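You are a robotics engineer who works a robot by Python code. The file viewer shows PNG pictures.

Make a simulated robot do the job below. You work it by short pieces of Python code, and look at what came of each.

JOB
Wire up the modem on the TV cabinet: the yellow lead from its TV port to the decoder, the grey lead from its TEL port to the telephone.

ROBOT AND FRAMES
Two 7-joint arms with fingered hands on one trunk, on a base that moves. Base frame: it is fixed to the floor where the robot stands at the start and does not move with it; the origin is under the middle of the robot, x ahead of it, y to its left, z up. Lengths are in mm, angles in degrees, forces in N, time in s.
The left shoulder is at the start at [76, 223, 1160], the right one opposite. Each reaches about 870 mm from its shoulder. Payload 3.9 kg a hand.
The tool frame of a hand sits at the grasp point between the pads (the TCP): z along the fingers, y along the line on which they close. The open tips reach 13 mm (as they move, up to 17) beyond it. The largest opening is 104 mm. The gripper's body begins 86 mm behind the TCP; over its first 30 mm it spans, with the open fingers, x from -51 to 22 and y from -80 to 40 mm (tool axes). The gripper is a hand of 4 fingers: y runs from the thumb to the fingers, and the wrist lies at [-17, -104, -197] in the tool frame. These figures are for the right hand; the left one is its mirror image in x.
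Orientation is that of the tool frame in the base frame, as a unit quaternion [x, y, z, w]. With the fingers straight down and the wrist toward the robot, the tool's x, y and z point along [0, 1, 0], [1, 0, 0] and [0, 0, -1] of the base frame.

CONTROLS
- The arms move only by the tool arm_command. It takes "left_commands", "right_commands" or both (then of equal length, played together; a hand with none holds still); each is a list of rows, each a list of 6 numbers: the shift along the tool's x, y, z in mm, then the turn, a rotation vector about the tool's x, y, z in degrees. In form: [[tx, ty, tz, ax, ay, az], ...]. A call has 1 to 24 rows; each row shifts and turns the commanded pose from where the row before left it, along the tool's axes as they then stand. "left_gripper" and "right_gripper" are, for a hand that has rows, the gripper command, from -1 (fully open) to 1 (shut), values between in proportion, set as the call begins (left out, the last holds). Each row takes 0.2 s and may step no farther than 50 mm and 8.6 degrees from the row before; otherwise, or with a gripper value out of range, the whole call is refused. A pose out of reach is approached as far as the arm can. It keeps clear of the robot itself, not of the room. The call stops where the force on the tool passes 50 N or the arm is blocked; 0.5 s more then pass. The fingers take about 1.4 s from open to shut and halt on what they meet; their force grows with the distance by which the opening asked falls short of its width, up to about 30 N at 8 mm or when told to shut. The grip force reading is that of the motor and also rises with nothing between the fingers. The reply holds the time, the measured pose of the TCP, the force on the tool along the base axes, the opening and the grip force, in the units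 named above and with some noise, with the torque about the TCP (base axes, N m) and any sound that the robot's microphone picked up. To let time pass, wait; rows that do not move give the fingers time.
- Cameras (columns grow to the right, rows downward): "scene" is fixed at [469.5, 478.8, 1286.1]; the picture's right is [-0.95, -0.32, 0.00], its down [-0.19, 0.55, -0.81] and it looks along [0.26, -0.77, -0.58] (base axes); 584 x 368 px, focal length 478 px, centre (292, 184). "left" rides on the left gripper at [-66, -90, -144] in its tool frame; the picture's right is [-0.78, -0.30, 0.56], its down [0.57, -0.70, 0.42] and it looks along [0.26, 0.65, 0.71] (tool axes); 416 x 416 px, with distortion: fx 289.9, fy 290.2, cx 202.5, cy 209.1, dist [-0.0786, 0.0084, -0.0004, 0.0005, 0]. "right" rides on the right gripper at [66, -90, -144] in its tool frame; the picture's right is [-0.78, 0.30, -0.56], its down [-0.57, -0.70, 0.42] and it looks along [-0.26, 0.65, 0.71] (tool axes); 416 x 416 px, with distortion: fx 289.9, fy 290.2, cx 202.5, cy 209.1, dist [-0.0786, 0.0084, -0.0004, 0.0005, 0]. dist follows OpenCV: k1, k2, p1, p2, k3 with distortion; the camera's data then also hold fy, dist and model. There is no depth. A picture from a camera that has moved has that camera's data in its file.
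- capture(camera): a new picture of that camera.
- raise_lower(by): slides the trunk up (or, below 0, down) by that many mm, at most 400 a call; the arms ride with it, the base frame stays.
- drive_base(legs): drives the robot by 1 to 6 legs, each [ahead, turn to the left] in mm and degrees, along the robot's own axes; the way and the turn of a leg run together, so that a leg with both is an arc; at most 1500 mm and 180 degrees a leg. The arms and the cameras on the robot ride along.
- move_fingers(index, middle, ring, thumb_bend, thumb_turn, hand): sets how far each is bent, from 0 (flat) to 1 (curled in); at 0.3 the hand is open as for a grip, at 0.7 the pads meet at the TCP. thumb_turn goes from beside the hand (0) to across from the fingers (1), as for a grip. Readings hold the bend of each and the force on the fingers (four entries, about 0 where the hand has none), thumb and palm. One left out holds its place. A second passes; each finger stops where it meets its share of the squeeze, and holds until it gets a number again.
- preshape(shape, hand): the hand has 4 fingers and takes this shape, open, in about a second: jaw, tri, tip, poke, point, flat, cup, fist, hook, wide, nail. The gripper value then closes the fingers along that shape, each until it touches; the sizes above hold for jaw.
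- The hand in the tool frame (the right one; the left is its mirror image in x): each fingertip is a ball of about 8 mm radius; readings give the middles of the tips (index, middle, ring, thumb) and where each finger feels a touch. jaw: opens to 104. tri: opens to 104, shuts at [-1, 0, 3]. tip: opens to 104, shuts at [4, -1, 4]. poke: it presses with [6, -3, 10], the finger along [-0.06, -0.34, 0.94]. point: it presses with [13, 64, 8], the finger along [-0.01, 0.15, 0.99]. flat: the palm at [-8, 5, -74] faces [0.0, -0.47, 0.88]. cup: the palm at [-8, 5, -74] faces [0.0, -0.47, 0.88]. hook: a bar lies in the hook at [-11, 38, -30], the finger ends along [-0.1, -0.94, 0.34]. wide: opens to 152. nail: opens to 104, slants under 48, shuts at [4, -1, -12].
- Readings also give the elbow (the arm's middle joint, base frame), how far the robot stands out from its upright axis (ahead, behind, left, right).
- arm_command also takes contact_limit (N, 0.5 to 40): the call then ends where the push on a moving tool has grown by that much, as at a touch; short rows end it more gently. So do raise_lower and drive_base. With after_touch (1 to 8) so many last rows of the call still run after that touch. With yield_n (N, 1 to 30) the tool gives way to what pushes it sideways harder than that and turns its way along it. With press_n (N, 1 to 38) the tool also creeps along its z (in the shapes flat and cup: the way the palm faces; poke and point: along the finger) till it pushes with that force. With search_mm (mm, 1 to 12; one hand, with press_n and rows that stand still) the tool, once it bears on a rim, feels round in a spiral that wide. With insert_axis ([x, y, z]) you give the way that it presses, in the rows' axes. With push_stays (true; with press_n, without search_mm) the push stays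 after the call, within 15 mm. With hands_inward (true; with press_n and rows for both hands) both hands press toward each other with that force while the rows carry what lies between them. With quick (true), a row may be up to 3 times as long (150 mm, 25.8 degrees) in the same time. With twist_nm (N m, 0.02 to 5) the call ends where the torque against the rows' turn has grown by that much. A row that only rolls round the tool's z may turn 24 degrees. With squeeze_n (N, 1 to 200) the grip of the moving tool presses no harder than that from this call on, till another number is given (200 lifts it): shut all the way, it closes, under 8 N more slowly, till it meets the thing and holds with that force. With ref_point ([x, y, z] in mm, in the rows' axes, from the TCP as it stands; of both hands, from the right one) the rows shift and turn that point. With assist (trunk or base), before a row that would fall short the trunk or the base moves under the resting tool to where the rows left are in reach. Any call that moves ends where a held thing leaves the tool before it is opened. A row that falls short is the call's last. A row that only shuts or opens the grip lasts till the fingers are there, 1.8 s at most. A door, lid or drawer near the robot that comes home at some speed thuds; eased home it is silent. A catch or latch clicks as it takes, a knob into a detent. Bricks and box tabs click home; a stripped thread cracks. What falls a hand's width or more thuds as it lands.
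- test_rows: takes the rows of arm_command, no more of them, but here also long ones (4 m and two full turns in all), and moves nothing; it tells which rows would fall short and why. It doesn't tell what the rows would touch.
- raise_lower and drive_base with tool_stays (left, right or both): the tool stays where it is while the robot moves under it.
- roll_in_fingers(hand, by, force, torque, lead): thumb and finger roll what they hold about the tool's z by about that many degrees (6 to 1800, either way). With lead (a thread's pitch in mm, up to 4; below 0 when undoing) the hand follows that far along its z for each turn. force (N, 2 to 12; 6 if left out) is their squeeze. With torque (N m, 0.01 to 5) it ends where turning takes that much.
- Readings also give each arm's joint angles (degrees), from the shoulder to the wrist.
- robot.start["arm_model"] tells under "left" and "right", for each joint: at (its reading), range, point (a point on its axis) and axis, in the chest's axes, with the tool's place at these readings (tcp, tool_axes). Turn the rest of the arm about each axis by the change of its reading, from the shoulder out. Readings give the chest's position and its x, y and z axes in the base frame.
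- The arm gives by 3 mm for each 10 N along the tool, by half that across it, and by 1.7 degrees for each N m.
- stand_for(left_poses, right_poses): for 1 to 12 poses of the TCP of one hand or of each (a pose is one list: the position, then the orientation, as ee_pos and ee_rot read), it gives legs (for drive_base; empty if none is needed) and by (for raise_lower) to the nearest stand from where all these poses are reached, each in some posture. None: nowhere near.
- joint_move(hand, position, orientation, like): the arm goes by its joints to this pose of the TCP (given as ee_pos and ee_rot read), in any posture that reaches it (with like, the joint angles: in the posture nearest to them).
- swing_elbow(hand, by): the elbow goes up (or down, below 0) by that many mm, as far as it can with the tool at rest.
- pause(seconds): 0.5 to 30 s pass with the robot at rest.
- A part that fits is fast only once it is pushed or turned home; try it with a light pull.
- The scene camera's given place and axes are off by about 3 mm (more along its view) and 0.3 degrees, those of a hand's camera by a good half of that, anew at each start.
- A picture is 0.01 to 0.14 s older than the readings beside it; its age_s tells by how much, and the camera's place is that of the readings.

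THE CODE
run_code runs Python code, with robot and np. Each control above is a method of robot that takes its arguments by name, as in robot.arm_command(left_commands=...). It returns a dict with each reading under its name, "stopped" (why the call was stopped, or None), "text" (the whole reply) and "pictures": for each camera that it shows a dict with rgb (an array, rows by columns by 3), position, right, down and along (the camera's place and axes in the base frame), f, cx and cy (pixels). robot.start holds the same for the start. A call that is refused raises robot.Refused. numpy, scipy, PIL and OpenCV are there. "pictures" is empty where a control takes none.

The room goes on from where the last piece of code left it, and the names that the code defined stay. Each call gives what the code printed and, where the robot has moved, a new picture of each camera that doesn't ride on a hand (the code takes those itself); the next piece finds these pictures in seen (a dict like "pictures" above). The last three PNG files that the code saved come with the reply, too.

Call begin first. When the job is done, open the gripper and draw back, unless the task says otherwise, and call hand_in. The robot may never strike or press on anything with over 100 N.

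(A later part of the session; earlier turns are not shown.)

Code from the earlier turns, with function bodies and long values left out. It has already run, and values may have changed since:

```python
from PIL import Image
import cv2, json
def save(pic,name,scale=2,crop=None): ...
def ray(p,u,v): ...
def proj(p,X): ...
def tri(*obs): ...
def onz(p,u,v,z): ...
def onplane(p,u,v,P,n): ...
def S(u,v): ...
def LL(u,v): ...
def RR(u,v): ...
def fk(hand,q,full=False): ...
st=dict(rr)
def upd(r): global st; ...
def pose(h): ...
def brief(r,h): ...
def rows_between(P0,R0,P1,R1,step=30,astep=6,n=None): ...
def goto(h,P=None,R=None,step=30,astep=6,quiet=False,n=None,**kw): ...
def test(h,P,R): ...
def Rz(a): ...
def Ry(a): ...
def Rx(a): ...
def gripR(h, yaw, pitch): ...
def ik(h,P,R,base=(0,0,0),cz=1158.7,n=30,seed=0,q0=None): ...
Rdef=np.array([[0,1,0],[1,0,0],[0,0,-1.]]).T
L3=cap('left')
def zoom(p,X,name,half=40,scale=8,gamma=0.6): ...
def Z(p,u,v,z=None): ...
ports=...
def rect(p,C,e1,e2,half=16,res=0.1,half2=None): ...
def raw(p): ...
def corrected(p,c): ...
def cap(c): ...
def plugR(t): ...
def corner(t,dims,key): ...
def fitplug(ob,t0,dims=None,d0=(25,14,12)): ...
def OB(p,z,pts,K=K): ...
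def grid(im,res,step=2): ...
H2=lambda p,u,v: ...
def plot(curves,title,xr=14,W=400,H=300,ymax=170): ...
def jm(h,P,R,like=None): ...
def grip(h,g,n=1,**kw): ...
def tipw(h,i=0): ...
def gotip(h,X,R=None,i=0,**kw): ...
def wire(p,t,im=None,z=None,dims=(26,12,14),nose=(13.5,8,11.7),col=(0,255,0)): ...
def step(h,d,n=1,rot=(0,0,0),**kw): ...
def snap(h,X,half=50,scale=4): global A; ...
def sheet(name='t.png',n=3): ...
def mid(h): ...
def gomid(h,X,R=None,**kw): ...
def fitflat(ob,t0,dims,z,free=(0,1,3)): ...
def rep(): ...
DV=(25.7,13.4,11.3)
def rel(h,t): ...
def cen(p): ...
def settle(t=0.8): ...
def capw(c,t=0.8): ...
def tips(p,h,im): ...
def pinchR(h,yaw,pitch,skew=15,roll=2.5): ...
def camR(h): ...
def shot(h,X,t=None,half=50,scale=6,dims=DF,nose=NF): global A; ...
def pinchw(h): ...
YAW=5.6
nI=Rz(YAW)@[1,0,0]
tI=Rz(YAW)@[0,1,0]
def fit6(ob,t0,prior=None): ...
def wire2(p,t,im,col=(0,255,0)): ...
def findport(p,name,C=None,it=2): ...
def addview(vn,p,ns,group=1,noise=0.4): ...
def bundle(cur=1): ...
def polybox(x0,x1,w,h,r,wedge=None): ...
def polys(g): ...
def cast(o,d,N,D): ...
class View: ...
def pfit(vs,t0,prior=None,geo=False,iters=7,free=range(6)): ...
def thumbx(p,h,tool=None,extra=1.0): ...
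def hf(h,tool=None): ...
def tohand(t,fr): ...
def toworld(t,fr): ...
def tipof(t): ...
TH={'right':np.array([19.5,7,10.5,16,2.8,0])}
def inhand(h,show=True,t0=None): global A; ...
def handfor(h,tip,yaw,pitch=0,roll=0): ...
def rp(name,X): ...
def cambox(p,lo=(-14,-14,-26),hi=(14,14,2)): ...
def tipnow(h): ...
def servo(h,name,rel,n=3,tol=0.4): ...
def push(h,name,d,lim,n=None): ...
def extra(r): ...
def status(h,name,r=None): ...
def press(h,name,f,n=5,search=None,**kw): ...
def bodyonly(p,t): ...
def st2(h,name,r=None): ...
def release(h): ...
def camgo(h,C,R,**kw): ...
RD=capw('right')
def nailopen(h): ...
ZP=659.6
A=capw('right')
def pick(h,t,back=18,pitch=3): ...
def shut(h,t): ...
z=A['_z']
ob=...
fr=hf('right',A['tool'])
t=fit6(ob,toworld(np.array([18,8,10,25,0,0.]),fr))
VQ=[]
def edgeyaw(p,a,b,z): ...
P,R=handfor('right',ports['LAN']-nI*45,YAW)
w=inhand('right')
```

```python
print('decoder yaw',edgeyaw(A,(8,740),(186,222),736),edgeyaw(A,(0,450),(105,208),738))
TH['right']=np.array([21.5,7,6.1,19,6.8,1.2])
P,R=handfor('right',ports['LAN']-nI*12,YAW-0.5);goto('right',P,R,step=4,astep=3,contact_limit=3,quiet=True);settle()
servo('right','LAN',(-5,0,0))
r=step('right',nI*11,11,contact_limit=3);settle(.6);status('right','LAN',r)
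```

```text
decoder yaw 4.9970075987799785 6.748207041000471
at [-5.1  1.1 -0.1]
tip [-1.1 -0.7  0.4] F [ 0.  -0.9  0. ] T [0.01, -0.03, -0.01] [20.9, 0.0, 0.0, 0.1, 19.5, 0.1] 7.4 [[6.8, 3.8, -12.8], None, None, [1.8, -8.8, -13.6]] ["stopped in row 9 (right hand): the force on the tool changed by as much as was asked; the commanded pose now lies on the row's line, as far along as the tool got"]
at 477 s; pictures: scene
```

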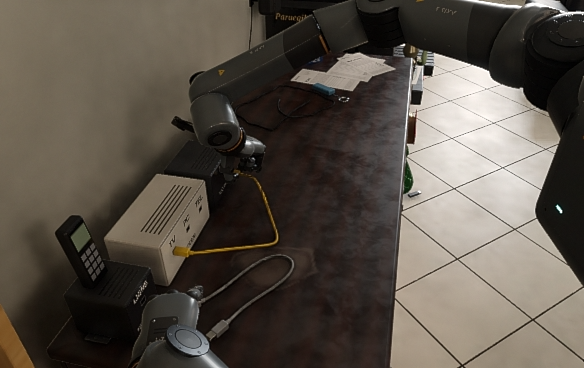

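```python
r=press('right','LAN',10,3,search=3)
settle(.6);status('right','LAN')
A=cap('right');_=zoom(A,tipnow('right')-nI*20,'z1.png',60,7)
```

```text
tip [ 1.9 -3.  -2.7] F [-8.2 -1.5 -0.6] T [-0.01, -0.11, -0.02] [22.1, 0.0, 0.0, 0.0, 20.1, 0.1] 7.1 [[6.7, 4.3, -11.5], None, None, [2.7, -9.1, -13.9]] ['the right tool went since the first touch: [1.6, -2.0, -2.8]']
tip [ 0.7 -2.  -2.9] F [-4.4 -0.5 -0.5] T [-0.01, 0.04, -0.07] [23.3, 0.0, 0.0, 0.1, 20.0, 0.0] 7.1 [[6.6, 4.0, -12.1], None, None, [2.4, -9.3, -14.0]] 
z1.png origin 124 196 scale 7
at 497 s; pictures: scene, z1.png
```

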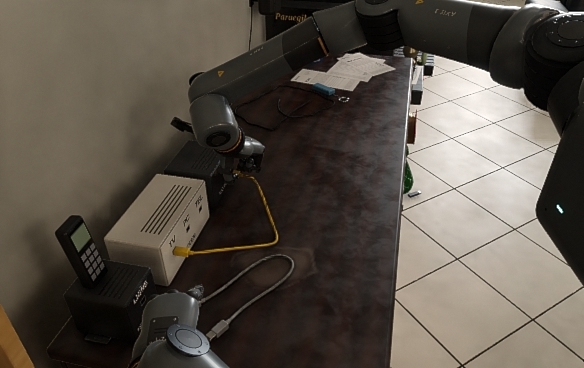

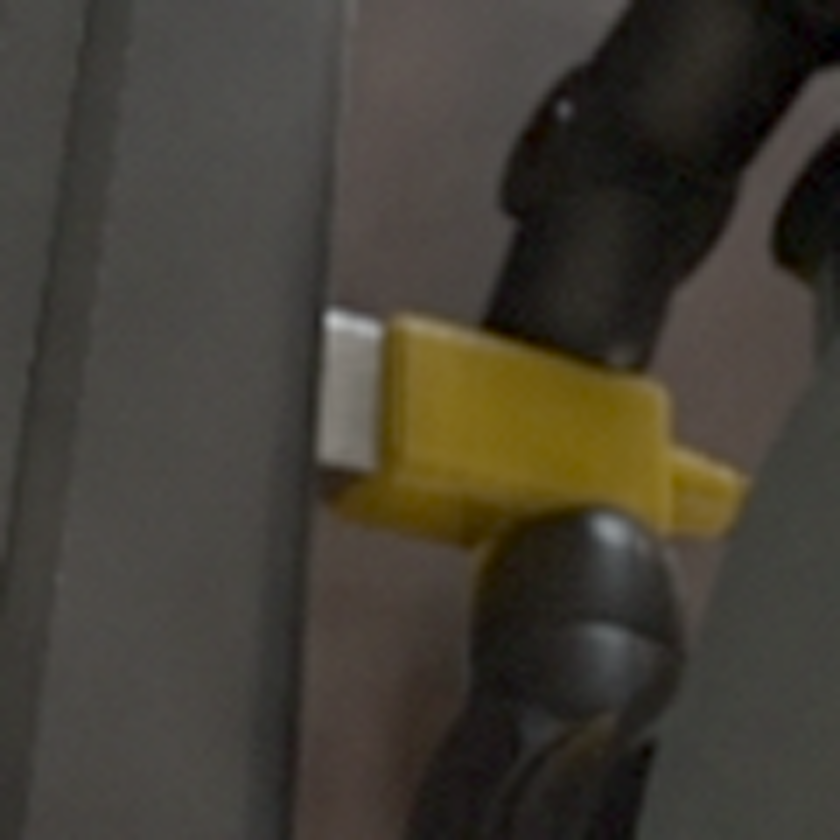

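```python
step('right',-nI*30,5);settle()
P,R=handfor('right',ports['LAN']-nI*45,YAW+45)
print(test('right',P,R));goto('right',P,R,step=8,astep=3,quiet=True)
RL2=Rz(-58)@Ry(-32)@Rdef
goto('left',(720,60,770),RL2,quiet=True,grip=-0.6)
print(test('left',(765,-120,745),RL2))
goto('left',(765,-120,745),RL2,step=15)
settle(1.2);LD=cap('left');RE=cap('right');save(LD,'l.png')
_=zoom(LD,ports['LAN']-nI*35,'z1.png',40,11)
```

```text
every row is in reach
right fingertips at the last pose, as now bent (base frame): [[827.0, -317.0, 712.0], [801.0, -322.0, 754.0], [783.0, -331.0, 759.0], [808.0, -303.0, 713.0]]
every row is in reach
left fingertips at the last pose, as now bent (base frame): [[779.0, -161.0, 768.0], [760.0, -90.0, 783.0], [772.0, -73.0, 788.0], [743.0, -83.0, 718.0]]
t=509.6 stop=None pos=[ 766.6 -120.1  745.6] F=[0.7 0.  0.3] T=[-0.01, 0.02, 0.02] open=83.2 gf=0.0 ff=[0.0, 0.0, 0.0, 0.0, 0.0, 0.0] q=[48.7, -1.3, -55.7, 72.2, 60.7, -29.7, -22.2]
   >> left joints allow a turn about the tool's z of: [50.0, -20.0]
   err [ 1.6 -0.1  0.6] 0.4
z1.png origin 201 157 scale 11
at 511 s; pictures: scene, l.png, z1.png
```

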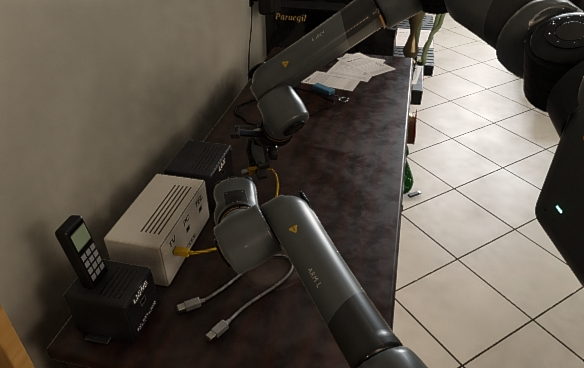

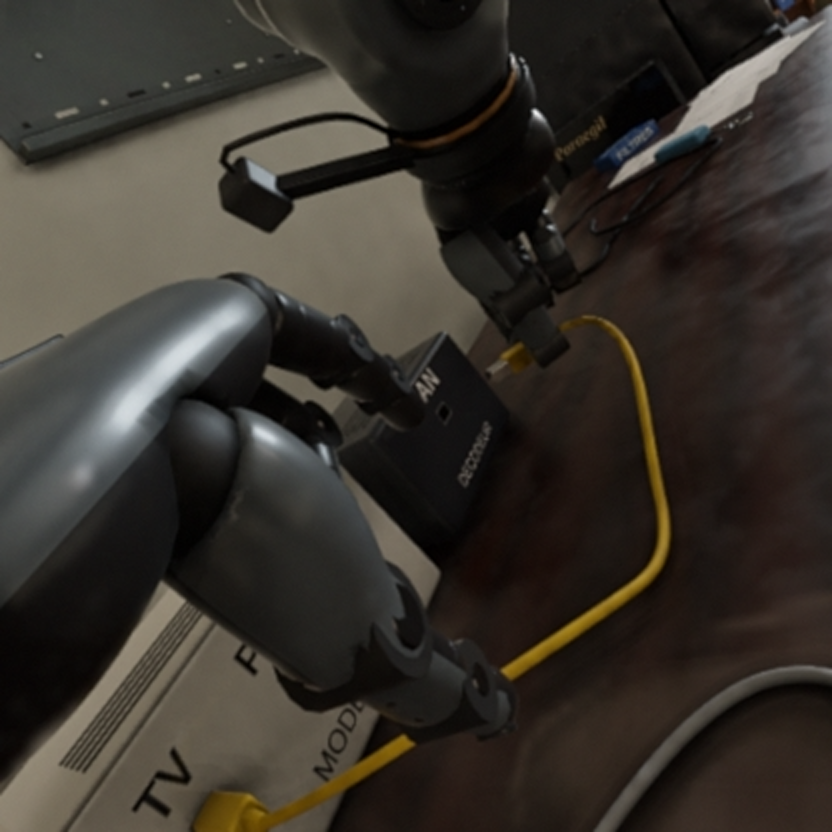

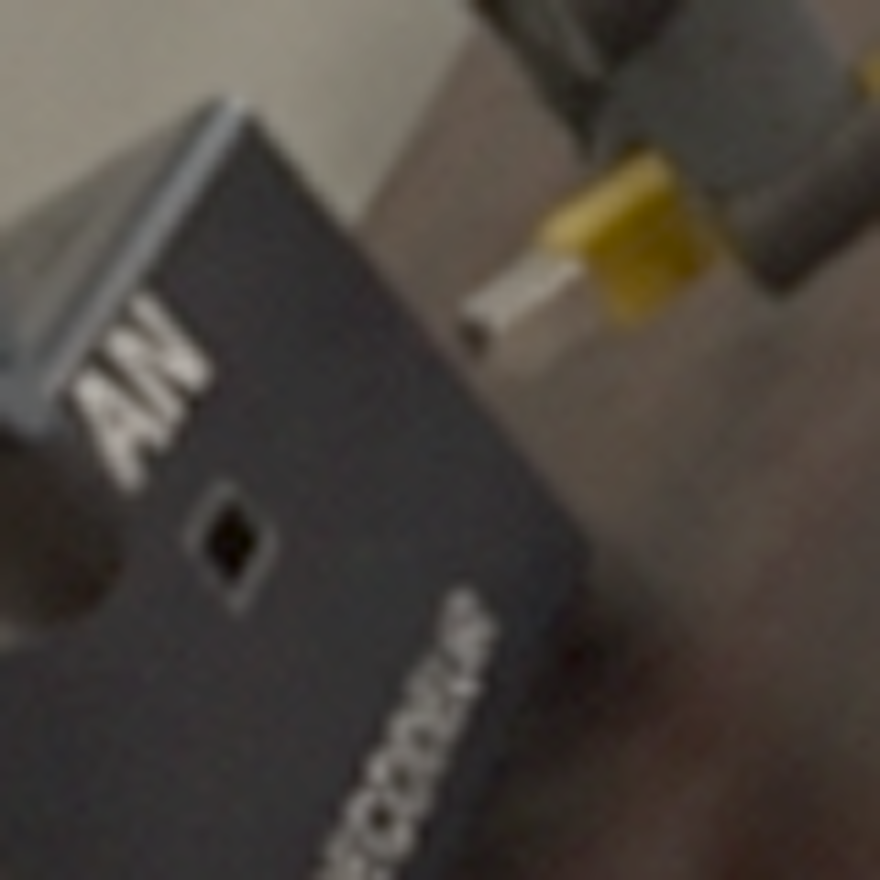

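```python
def pair(pl,pr,name,h='right'):
    a=findport(pl,name);b=findport(pr,name)
    print('port px',proj(pl,ports[name]),a[0],a[1],round(a[2],1),'|',proj(pr,ports[name]),b[0],b[1],round(b[2],1))
    X,e=tri((pl,*a[0]),(pr,*b[0]));print('port by pair',rp(name,X),e)
    out=[]
    for p,uv in((pl,a[0]),(pr,b[0])):
        o,d=ray(p,*uv);v=ports[name]-o;q=dict(p);q['position']=p['position']+(v-d*(v@d));out.append(q)
    ph,po=(out[1],out[0]) if h=='right' else (out[0],out[1])
    t0=toworld(TH[h],hf(h,ph['tool']))
    t1=pfit([View(ph,t0,thumbx(ph,h,(ph['tool'][0]+ph['position']-(pr if h=='right' else pl)['position'],ph['tool'][1])))],t0)[:6]
    print('one view',rp(name,tipof(t1)))
    t=pfit([View(ph,t1,thumbx(ph,h)),View(po,t1,thumbx(po,h,ph['tool'],4))],t1,iters=10)[:6]
    sh=ph['position']-(pr if h=='right' else pl)['position']
    th=tohand(t-np.r_[sh,0,0,0],hf(h,ph['tool']))
    print('two views',rp(name,tipof(t)),'hand shift',sh@Rz(YAW),'in hand',th,tipof(th));return th,t
th,t=pair(LD,RE,'LAN')
```

```text
port px [220.6 206.8] [221.5 205.9] [ 2.6  0.4 11.6  7.6  1.6] 2.1 | [100.6 187.9] [101.9 186.2] [ 0.5 -1.5 11.8  8.1  1. ] 2.5
port by pair [ 0.2 -1.8 -0.2] [0.5, 1.3]
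fit [ 831.  -295.3  709.    48.2   -4.2    0.8] sd [0.1 0.2 0.3 0.4 0.6 0.7] it 5 rms 2.9
one view [-44.1   0.4   3.4]
fit [ 830.6 -292.9  712.8   48.9   -6.3    0.2] sd [0.1 0.1 0.1 0.4 0.5 0.6] it 9 rms 2.8
two views [-44.4   2.9   7.8] hand shift [-0.4  0.9 -0.7] in hand [23.8  9.1 11.8 17.4  0.8  1.4] [36.4 13.1 11.6]
at 511 s; pictures: fit.png
```

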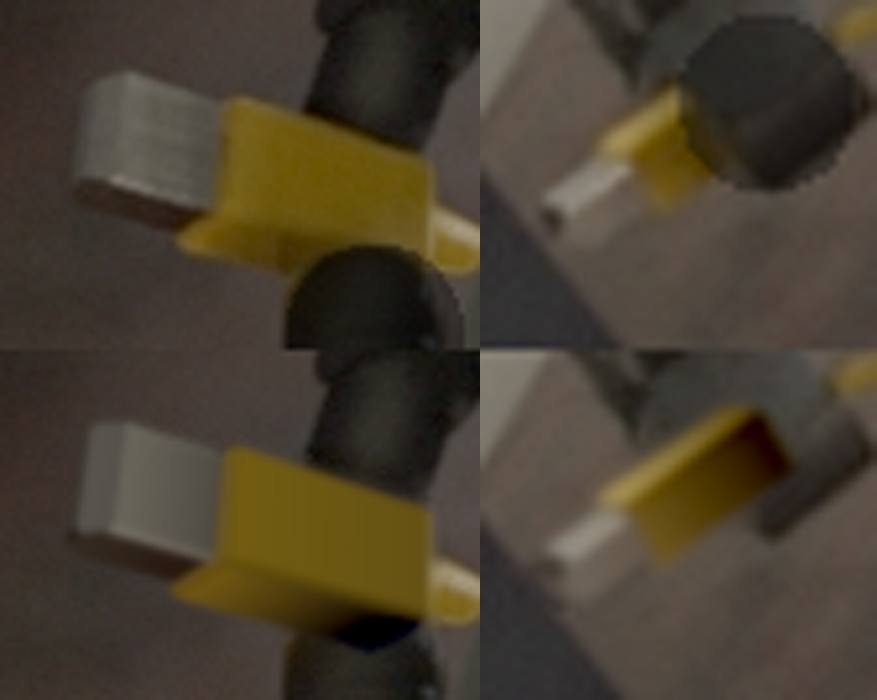

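```python
def shifted(p,name):
    a=findport(p,name);o,d=ray(p,*a[0]);v=ports[name]-o;q=dict(p);q['position']=p['position']+(v-d*(v@d));return q
LDs,REs=shifted(LD,'LAN'),shifted(RE,'LAN')
t1=np.array([831.,-295.3,709.,48.2,-4.2,0.8])
a=zoom(LDs,t[:3],None,24,16);b=a.copy();wire2(LDs,t,a);wire2(LDs,t1,b,(255,0,0))
c=zoom(REs,t[:3]-plugR(t)@[6,0,0],None,48,8);d=c.copy();wire2(REs,t,c);wire2(REs,t1,d,(255,0,0))
Image.fromarray(np.vstack([np.hstack([a,b]),np.hstack([c,d])[150:620]])).save('t.png')
```

```text
at 511 s; pictures: t.png
```

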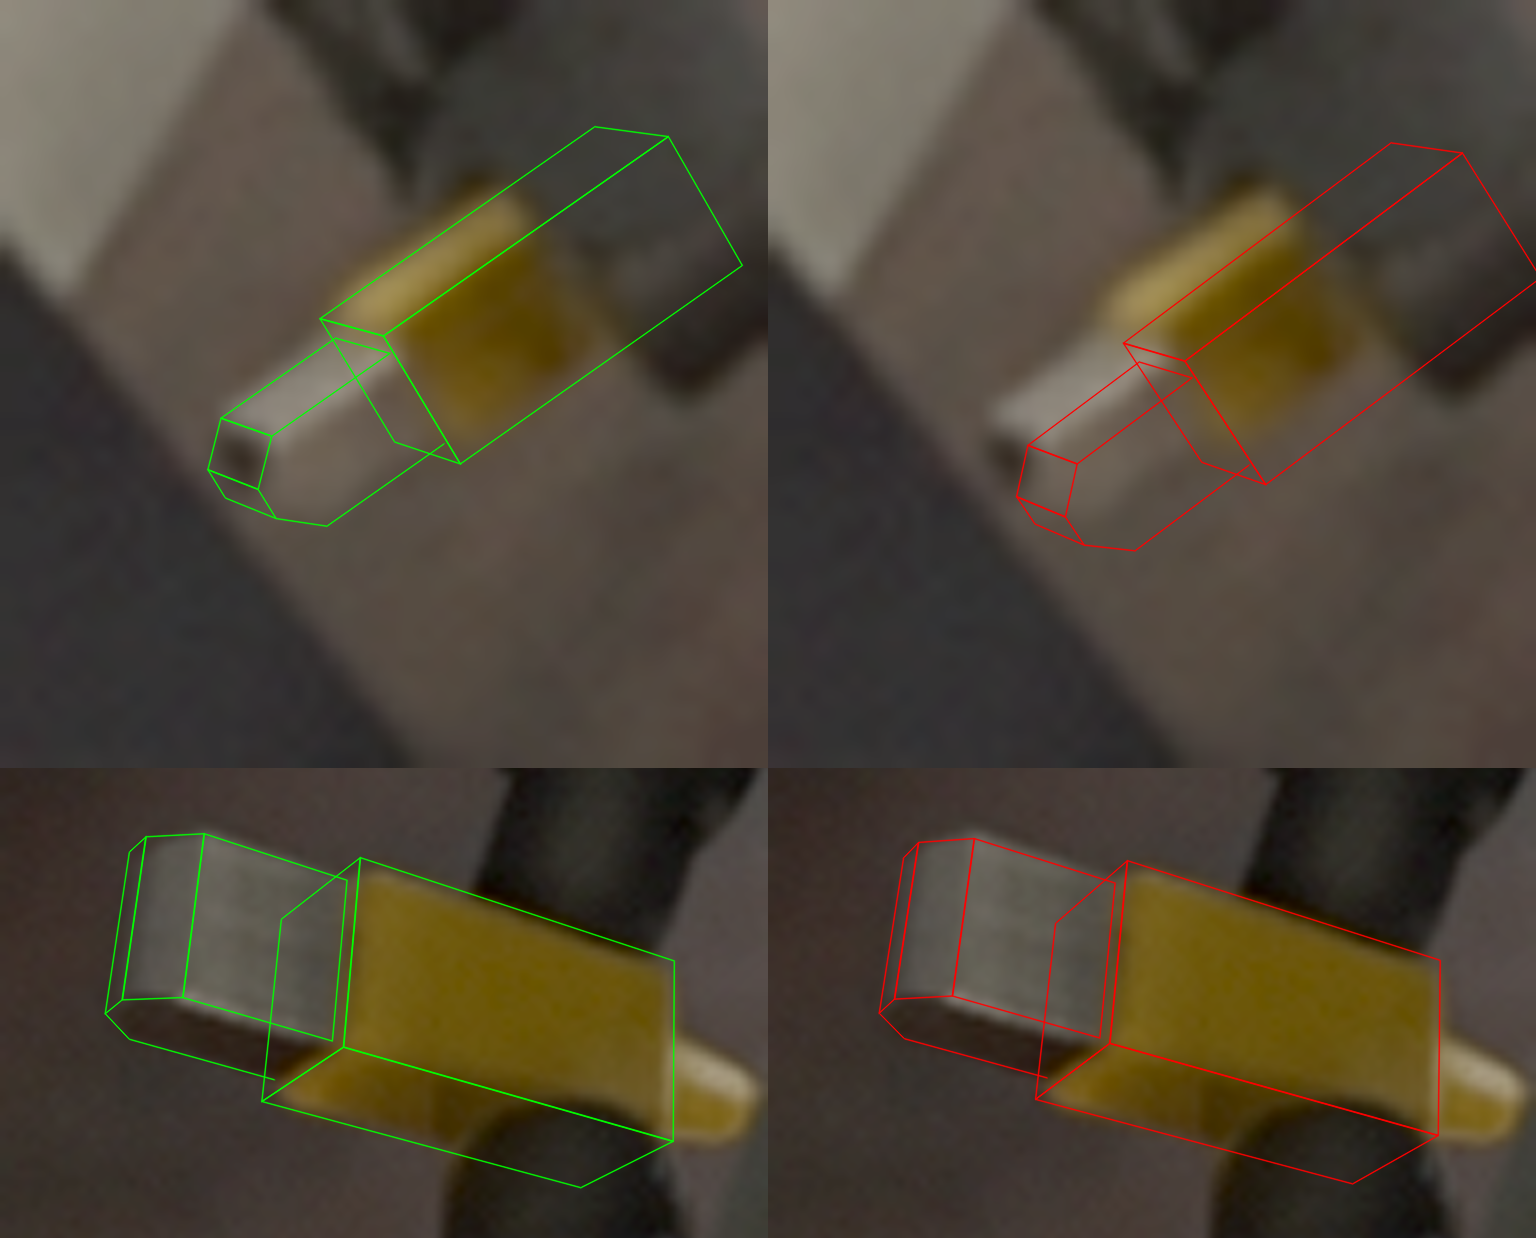

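```python
TH['right']=th+[0,0,0.3,0,0,0];ports['LAN']=ports['LAN']+Rz(YAW)@[-0.5,-0.9,0.3]
REF=RE
def drift(h,ref,show=True):
    global A
    A=capw(h,0.8);t=toworld(TH[h],hf(h,A['tool']));u,v=proj(A,t[:3]+plugR(t)@[4,0,0]).astype(int)
    def ed(p):
        g=np.asarray(p['rgb']).astype(np.float32);g=cv2.GaussianBlur(np.log(g+10),(0,0),.7)
        return np.sqrt(np.sqrt((cv2.Sobel(g,-1,1,0)**2+cv2.Sobel(g,-1,0,1)**2).sum(2)))
    a,b=ed(ref),ed(A);m=cv2.matchTemplate(b[v-26:v+27,u-26:u+27],a[v-20:v+21,u-20:u+21],cv2.TM_CCOEFF_NORMED);m=cv2.resize(m,None,fx=5,fy=5,interpolation=cv2.INTER_CUBIC)
    j,i=np.unravel_index(m.argmax(),m.shape);print('drift px',(i-32)/5,(j-32)/5,round(float(m.max()),2))
    if show: im=zoom(A,t[:3]-plugR(t)@[6,0,0],None,48,8);Image.fromarray(wire2(A,t,im)).save('z1.png')
P,R=handfor('right',ports['LAN']-nI*28,YAW);goto('right',P,R,step=5,astep=3,quiet=True)
drift('right',REF);print(rp('LAN',tipnow('right')))
LE=shifted(cap('left'),'LAN') if False else cap('left')
im=zoom(LE,ports['LAN']-nI*20,None,32,12);Image.fromarray(wire2(LE,toworld(TH['right'],hf('right')),im)).save('z2.png')
```

```text
drift px 0.4 -0.2 0.8
[-28.7  -0.8  -0.3]
at 515 s; pictures: scene, z1.png, z2.png
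```

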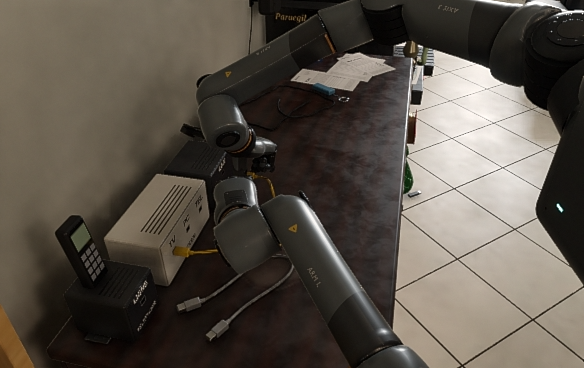

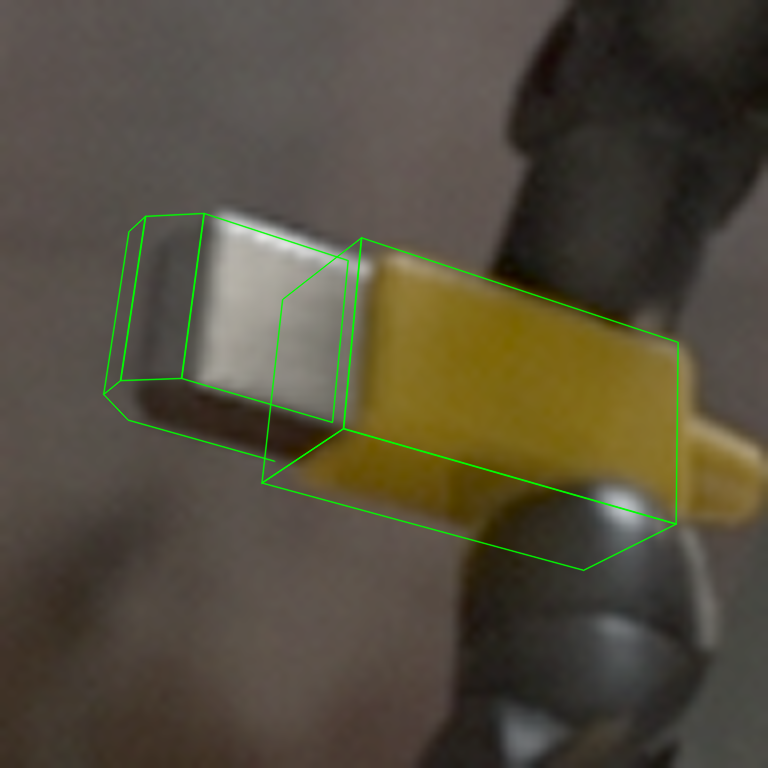

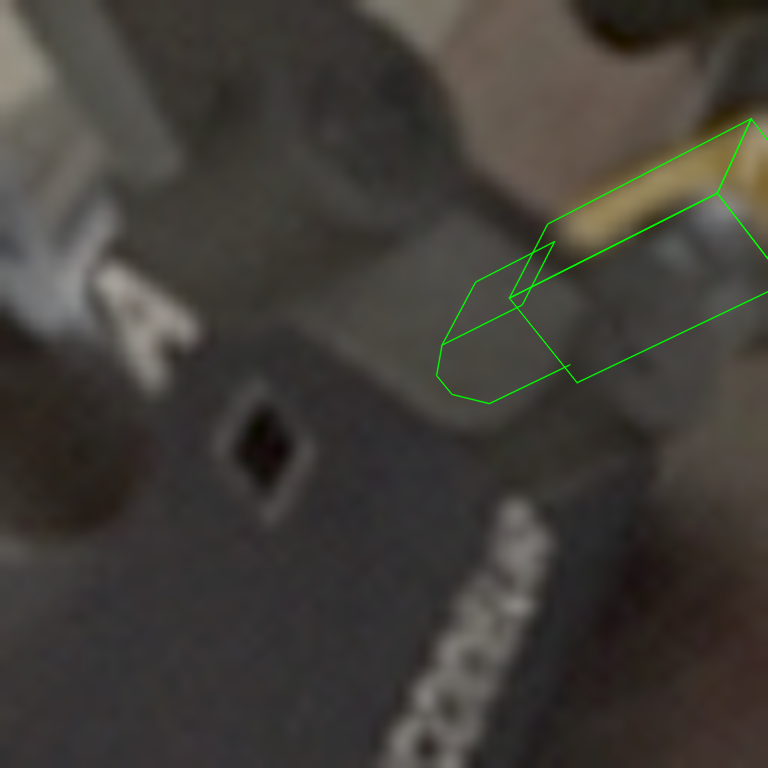

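```python
TH['right']=TH['right']+[-0.7,0,0,0,0,0]
step('right',nI*16+(Rz(YAW)@(np.array([0,0.8,0.3]))),4,contact_limit=3);settle()
servo('right','LAN',(-5,0,0))
r=step('right',nI*12,12,contact_limit=3);settle(.6);status('right','LAN',r)
```

```text
at [-5.2  0.3  0.3]
tip [ 5.1 -0.8  0.8] F [-2.7  0.4 -0.5] T [0.01, -0.02, -0.03] [23.6, 0.0, 0.0, 0.0, 21.2, 0.0] 7.5 [[7.0, 3.8, -11.9], None, None, [2.1, -9.1, -13.9]] []
at 522 s; pictures: scene
```

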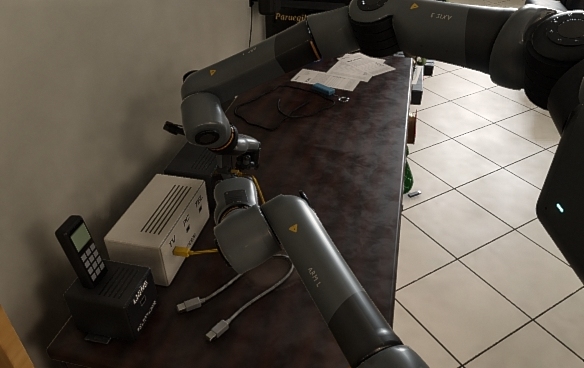

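```python
def pushin(h,name,fmax=21,n=12,d=1.5):
    for i in range(n):
        r=step(h,nI*d,1);status(h,name,r)
        if r['stopped'] or extra(r) or (np.array(st[h+'_force'])@nI)<-fmax: break
    return r
r=pushin('right','LAN')
A=cap('right');_=zoom(A,tipnow('right')-nI*25,'z1.png',60,7)
```

```text
tip [ 7.8 -0.8  0.4] F [-4.4 -0.1  0.2] T [0.02, -0.02, -0.01] [23.3, 0.1, 0.0, 0.0, 21.1, 0.0] 7.5 [[6.5, 3.6, -10.9], None, None, [1.9, -9.1, -14.4]] []
tip [ 8.2 -0.4 -0.6] F [-1.4 -0.1 -0.3] T [0.01, -0.03, 0.0] [23.1, 0.0, 0.0, 0.1, 21.3, 0.0] 7.5 [[6.4, 4.6, -11.7], None, None, [2.1, -8.9, -14.2]] []
tip [ 9.7 -1.   1.7] F [-4.8 -0.3 -1.3] T [0.02, -0.07, -0.01] [23.4, 0.0, 0.0, 0.0, 21.0, 0.0] 7.5 [[6.4, 4.0, -11.9], None, None, [1.8, -8.9, -14.2]] []
tip [9.2 0.  0.4] F [-7.1  0.1  0.4] T [0.01, -0.1, -0.02] [23.1, 0.0, 0.0, 0.0, 20.8, 0.0] 7.5 [[6.9, 4.7, -11.9], None, None, [2.5, -8.9, -13.5]] []
tip [ 9.7 -0.1  0.8] F [-7.1 -1.   0. ] T [0.01, -0.08, 0.0] [23.1, 0.0, 0.1, 0.1, 20.7, 0.1] 7.5 [[7.1, 4.0, -12.4], None, None, [2.5, -9.3, -13.8]] []
tip [11.8 -1.8 -0.5] F [-9.9 -0.7 -0.4] T [0.02, -0.11, 0.0] [22.3, 0.0, 0.0, 0.1, 20.4, 0.0] 7.5 [[6.0, 4.5, -11.8], None, None, [1.0, -9.1, -14.2]] []
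tip [14.6 -2.   0.6] F [-8.2 -1.9 -0.5] T [0.02, -0.09, -0.02] [22.3, 0.0, 0.0, 0.0, 20.1, 0.0] 7.5 [[6.9, 4.1, -12.1], None, None, [1.1, -9.4, -13.5]] []
tip [15.7 -1.3  0.3] F [-8.6 -0.7 -1. ] T [0.04, -0.09, -0.01] [22.9, 0.0, 0.1, 0.1, 19.9, 0.0] 7.5 [[7.1, 3.7, -12.2], None, None, [1.2, -8.8, -14.2]] ['heard: snap']
z1.png origin 131 198 scale 7
at 525 s; pictures: scene, z1.png
```

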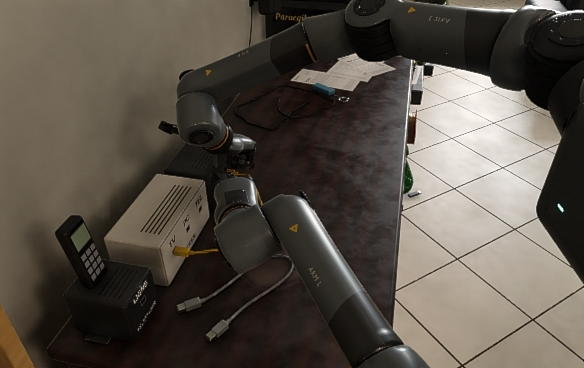

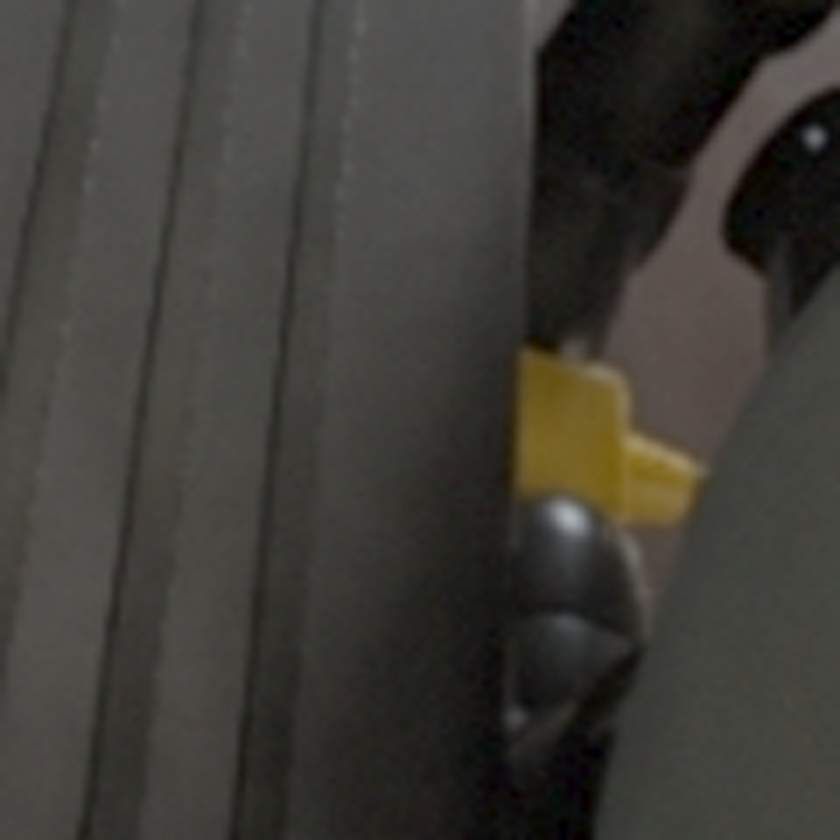

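```python
def finish(h,name):
    for i in range(3):
        if np.array(st[h+'_force'])@nI<-13: break
        r=step(h,nI*1.2,1);status(h,name,r)
    for i in range(14):
        f=np.array(st[h+'_force'])@nI
        if f>3: break
        r=step(h,-nI*(3 if f<-7 else 1.5),1);status(h,name,r)
        if extra(r): break
    r=step(h,nI*1.2,1);status(h,name,r)
    r=grip(h,0.45,4);status(h,name,r)
    gomid(h,pinchw(h)-nI*10+[0,0,4],quiet=True,step=4)
    gomid(h,pinchw(h)-nI*12+[0,0,40],quiet=True,step=10)
finish('right','LAN')
Rv=pinchR('right',YAW+12,0,15,-8)
camgo('right',ports['LAN']-nI*8+tI*55+[0,0,205],Rv,quiet=True);RD=capw('right');LF=cap('left')
im=zoom(RD,ports['LAN']-nI*15,None,36,10,gamma=.5);im2=zoom(LF,ports['LAN']-nI*15,None,24,15,gamma=.5);Image.fromarray(np.hstack([im,im2])).save('z1.png');save(LF,'l.png')
```

```text
tip [15.7 -1.2  0.4] F [-9.4 -2.  -1.2] T [0.06, -0.1, -0.02] [23.1, 0.0, 0.0, 0.1, 19.9, 0.0] 7.5 [[6.9, 4.4, -12.3], None, None, [1.7, -9.6, -13.5]] []
tip [15.9 -1.3  0.3] F [-11.4  -0.5  -1.9] T [0.04, -0.11, -0.04] [22.6, 0.1, 0.0, 0.0, 20.7, 0.1] 7.5 [[5.9, 4.2, -11.6], None, None, [1.6, -9.2, -13.7]] []
tip [16.2 -1.1  0.1] F [-15.    0.2  -0.4] T [-0.01, -0.22, 0.01] [21.7, 0.0, 0.0, 0.0, 21.5, 0.0] 7.2 [[6.1, 3.3, -12.3], None, None, [0.8, -9.7, -14.1]] []
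tip [15.7 -0.7  0.3] F [-8.8  0.3 -0.5] T [-0.04, -0.13, -0.02] [22.8, 0.1, 0.0, 0.0, 21.1, 0.0] 7.6 [[5.4, 4.5, -12.4], None, None, [2.4, -9.1, -14.0]] []
tip [14.5 -0.3  0.7] F [-3.   0.1 -1.3] T [0.02, -0.01, -0.02] [24.0, 0.1, 0.0, 0.1, 21.5, 0.0] 7.6 [[6.4, 4.4, -12.3], None, None, [1.7, -8.9, -13.9]] []
tip [14.4 -0.3  0.8] F [-1.6 -0.2 -1.6] T [-0.01, -0.03, 0.01] [24.2, 0.1, 0.0, 0.0, 22.0, 0.0] 7.6 [[7.7, 4.4, -11.8], None, None, [1.9, -8.9, -14.5]] []
tip [14.4  1.1  1.5] F [ 3.2 -0.  -2. ] T [0.0, 0.03, 0.01] [24.5, 0.0, 0.0, 0.1, 22.1, 0.0] 7.6 [[6.9, 3.3, -12.0], None, None, [2.9, -8.4, -13.4]] []
tip [14.6  1.1  1.4] F [ 0.6  0.4 -0.6] T [-0.04, 0.03, 0.02] [23.6, 0.0, 0.0, 0.0, 22.5, 0.1] 7.6 [[6.9, 4.5, -12.4], None, None, [3.5, -9.3, -13.1]] []
tip [13.6 -0.3  2.4] F [-0.7 -0.7  0.4] T [0.01, 0.0, 0.0] [0.1, 0.0, 0.0, 0.1, 0.1, 0.0] 30.2 [[6.9, 4.5, -12.4], None, None, [3.5, -9.3, -13.1]] []
at 535 s; pictures: scene, z1.png, l.png
```

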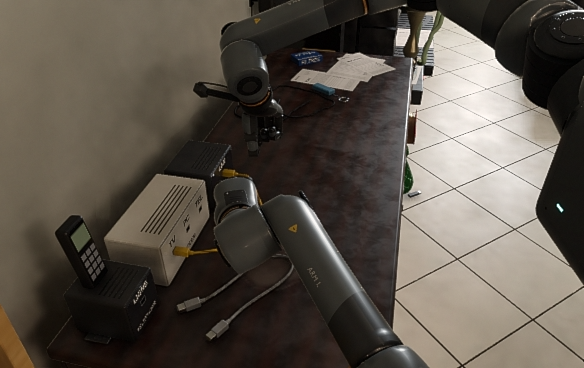

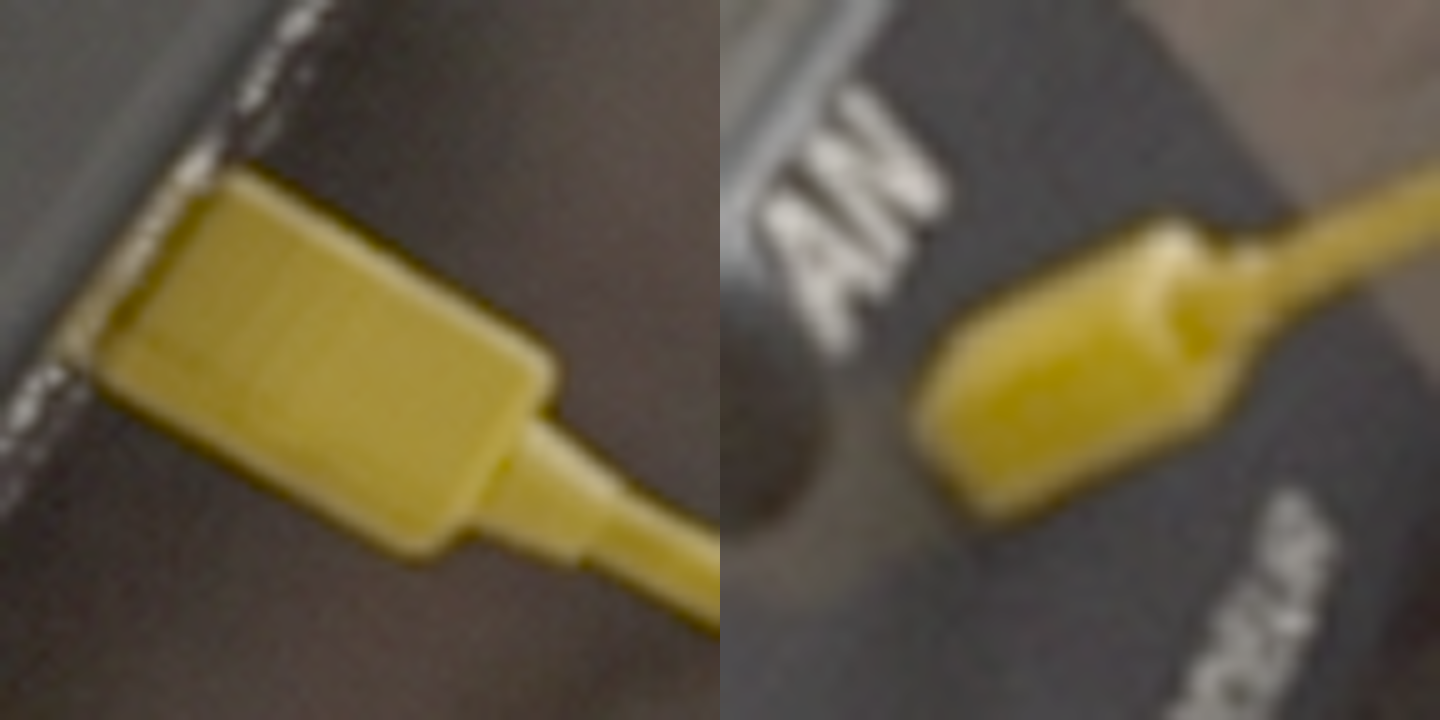

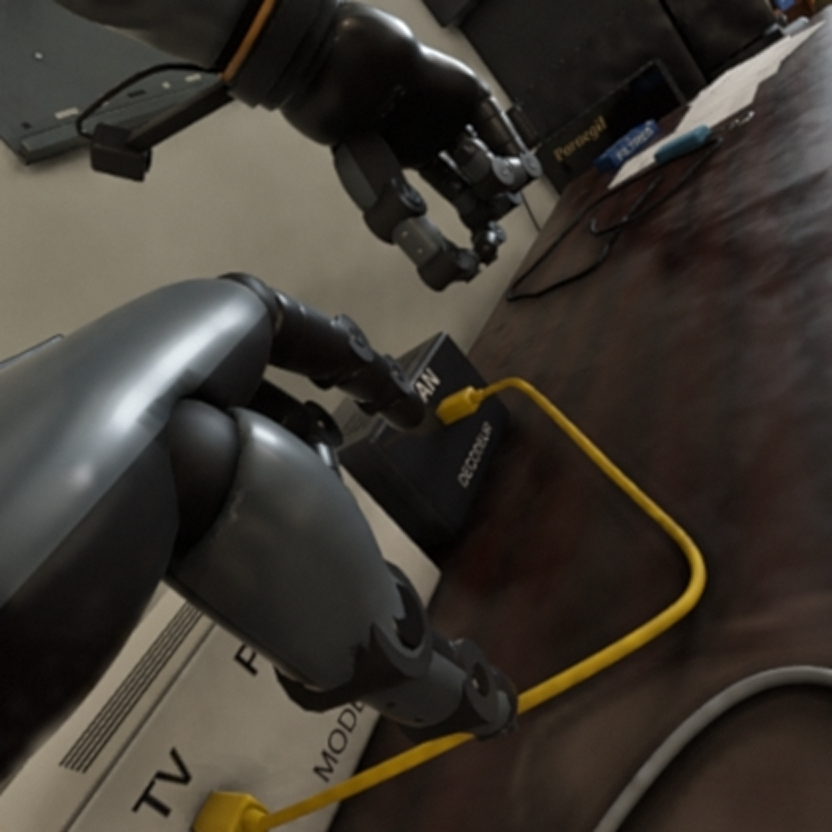

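```python
goto('left',(720,20,800),RL2,quiet=True)
goto('left',(600,270,800),Rz(-45)@Ry(-20)@Rdef)
S5=cap('scene');f0=onz(S5,183,306,ZP+5);r0=onz(S5,199,301,ZP+5);print(f0,r0,onz(S5,212,333,ZP+5),onz(S5,226,323,ZP+5))
yaw=np.degrees(np.arctan2(*(f0-r0)[1::-1]));print(yaw)
grip('right',0.5,3)
gomid('right',(770,-120,800),pinchR('right',25,5,14,1),quiet=True)
gomid('right',(775,15,760),pinchR('right',45,5,14,1),step=15)
A=capw('right');save(A,'r.png');_=zoom(A,(800,35,660),'z1.png',45,10)
```

```text
t=538.9 stop=None pos=[603.5 271.4 800.6] F=[-0.5 -0.6 -0.3] T=[-0.04, 0.01, 0.0] open=83.2 gf=0.1 ff=[0.1, 0.1, 0.0, 0.1, 0.0, 0.0] q=[20.3, 66.7, -29.5, 126.9, 86.2, -40.8, -21.6]
   >> left joints allow a turn about the tool's z of: [180.0, -120.0]
   err [3.5 1.4 0.6] 0.4
[804.4  39.9 664.6] [784.8  21.8 664.6] [735.4  71.8 664.6] [723.2  47.4 664.6]
42.67243261685003
t=544.1 stop=None pos=[770.2  11.9 750.4] F=[ 0.4  0.  -1.3] T=[0.03, 0.04, -0.01] open=26.5 gf=0.0 ff=[0.1, 0.0, 0.0, 0.0, 0.0, 0.0] q=[83.0, 52.1, -91.1, 88.3, -115.1, 93.2, -43.6]
   >> right joints allow a turn about the tool's z of: [240.0, -100.0]
   err [-2.2 -0.3  2.7] 0.2
z1.png origin 61 238 scale 10
at 545 s; pictures: scene, r.png, z1.png
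```

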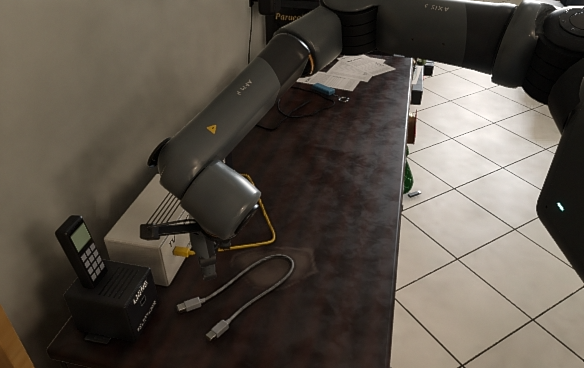

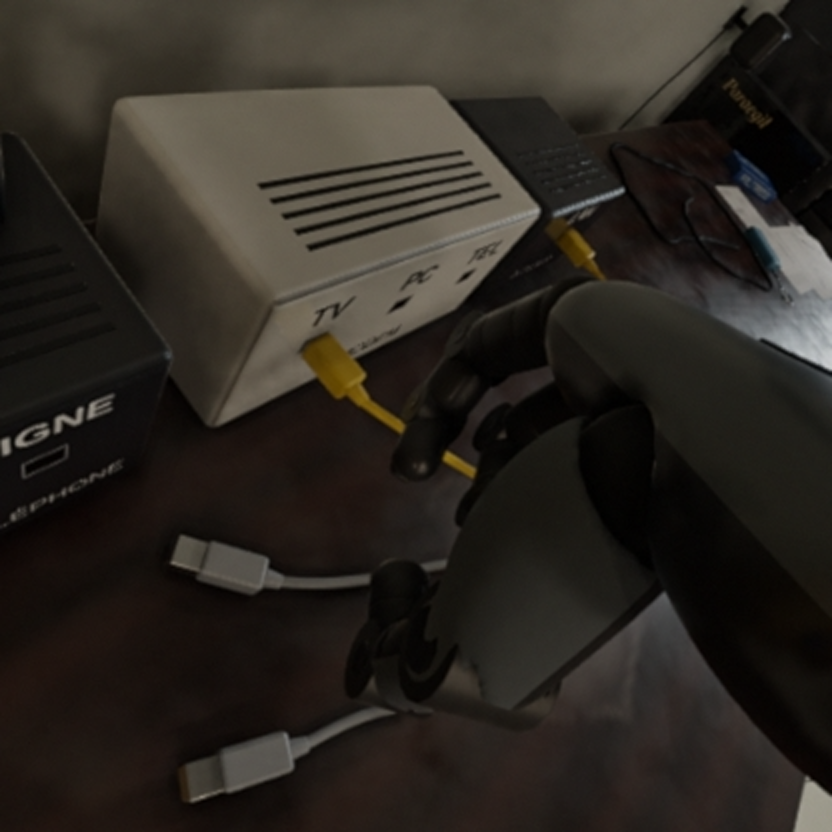

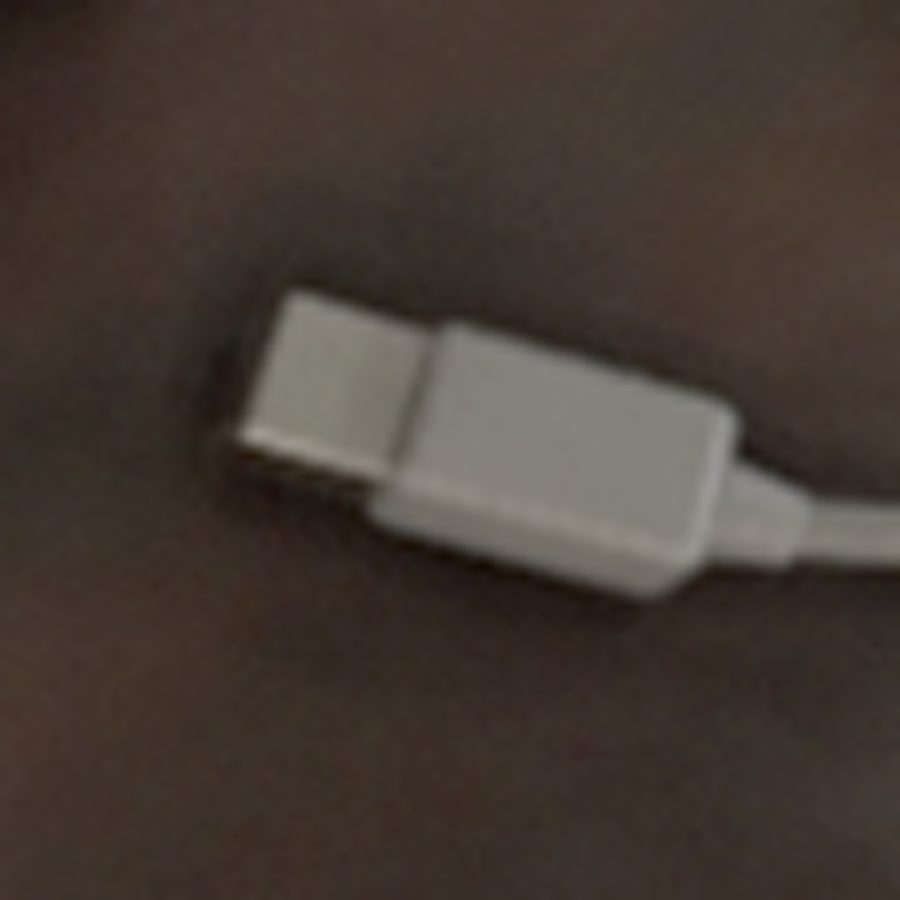

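```python
t=fitflat(OB(A,A['_z'],[(440,315),(745,405),(695,552),(392,470),(362,522),(655,605)],['frt','rrt','rlt','flt','flb','rlb']),[808,40,ZP,45,0,0],DV,ZP)
g1=pfit([View(A,t)],t,free=(0,1,3,5))[:6]
X=g1[:3]+Rz(g1[3])@[-19,0,0];Rk=pinchR('right',g1[3],3,14,1)
gomid('right',X+[0,0,90],Rk,quiet=True)
gomid('right',X+[0,0,28],Rk,step=8,contact_limit=3)
A=capw('right');g1=pfit([View(A,g1,thumbx(A,'right',extra=3))],g1,free=(0,1,3))[:6];print(rel('right',g1));save(A,'r.png')
```

```text
[804.9  36.9 659.6  44.3   0.    0. ] rms px 0.62
fit [804.8  37.4 659.6  44.7   0.   -0.7] sd [0.1 0.1 0.2 0.5] it 2 rms 3.0
t=549.8 stop=None pos=[788.3  21.7 676.3] F=[-0.5  0.  -0.5] T=[0.0, -0.01, 0.01] open=26.5 gf=0.1 ff=[0.1, 0.0, 0.0, 0.0, 0.0, 0.0] q=[77.5, 42.4, -93.3, 74.3, -118.0, 88.0, -45.4]
   >> right joints allow a turn about the tool's z of: [250.0, -100.0]
   err [-0.   0.7  0.8] 0.2
fit [805.2  37.3 659.6  44.4   0.   -0.7] sd [0.  0.  0.2] it 1 rms 3.1
[array([-19.6, -20.8,  28.4]), array([-17.9,  21.5,  29.5])]
at 551 s; pictures: scene, fit.png, r.png
```

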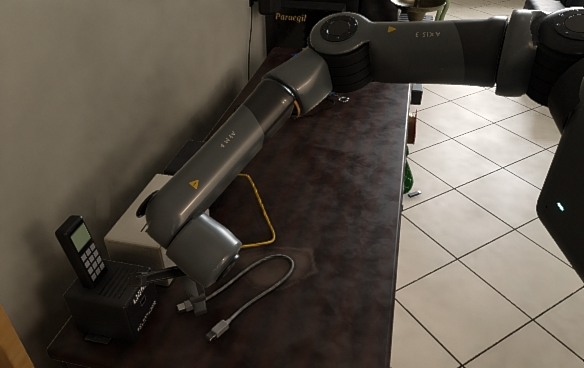

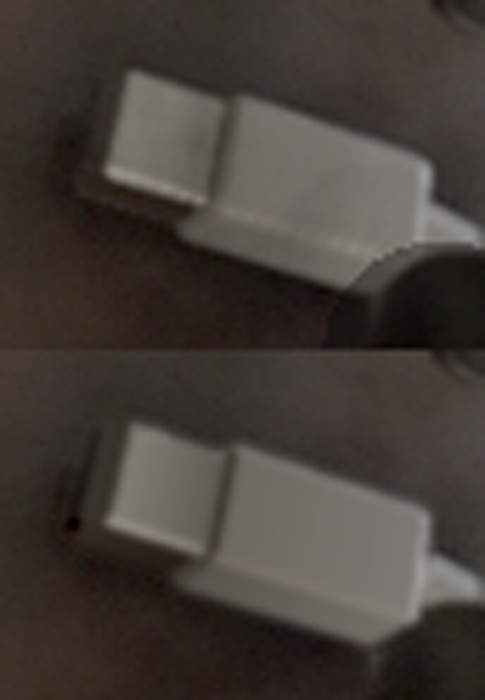

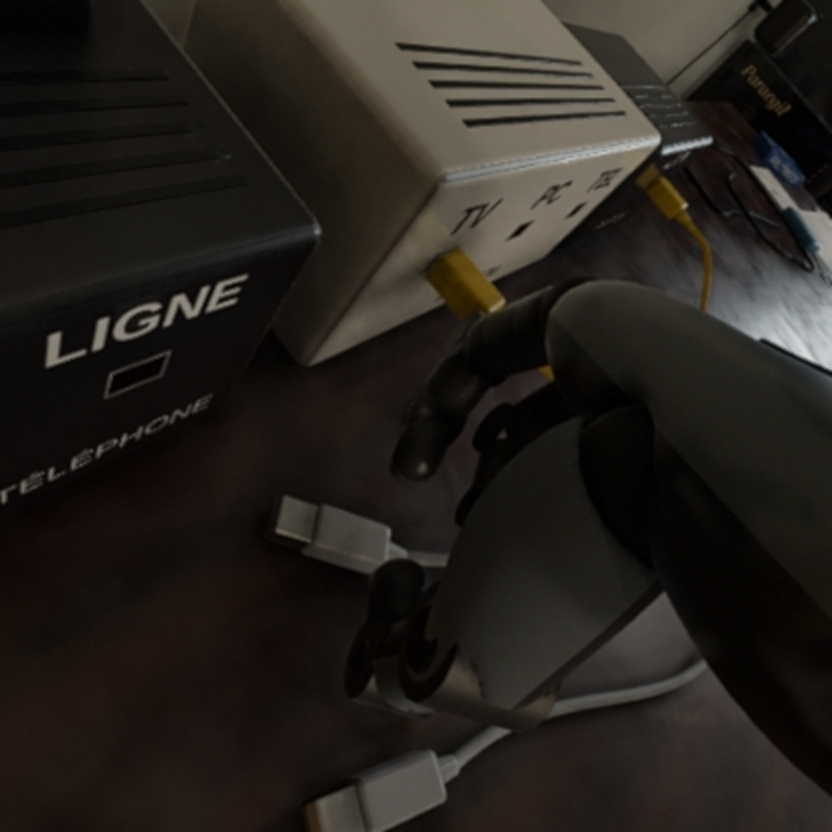

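```python
PH1=A;o=findport(A,'LIGNE');print('LIGNE',proj(A,ports['LIGNE']),o[0],o[1],'phone yaw',edgeyaw(A,(50,367),(243,306),717),edgeyaw(A,(0,300),(316,228),736))
pick('right',g1,back=19)
T=[];shot('right',g1[:3]-Rz(g1[3])@[8,0,0],g1)
shut('right',g1)
shot('right',pinchw('right')+Rz(g1[3])@[10,0,0]);sheet(n=2)
```

```text
LIGNE [ 66.2 187.2] [ 68.4 186.8] [ 1.1  0.4 12.3  8.4  0.7] phone yaw 3.866325080606885 3.874671578527423
[array([-20.2, -20.3,   8.4]), array([-18.5,  21.9,   9.6])]
down [array([-19.6, -21. ,   1.6]), array([-17.6,  20.9,   2.8])] [0.1, 0.1, 0.1, 0.0, 3.4, 0.0] [0.2, 0.2, 3.3]
shut [array([-18.3, -11.7,   1. ]), array([-19.7,  16.8,   2.9])] [3.7, 0.1, 0.1, 0.0, 2.8, 0.1] 11.5 []
lift [12.8, 0.0, 0.0, 0.1, 13.0, 0.0] 7.8 [[5.3, 4.1, -10.1], None, None, [0.5, -9.1, -13.2]] []
at 562 s; pictures: scene, t.png
```

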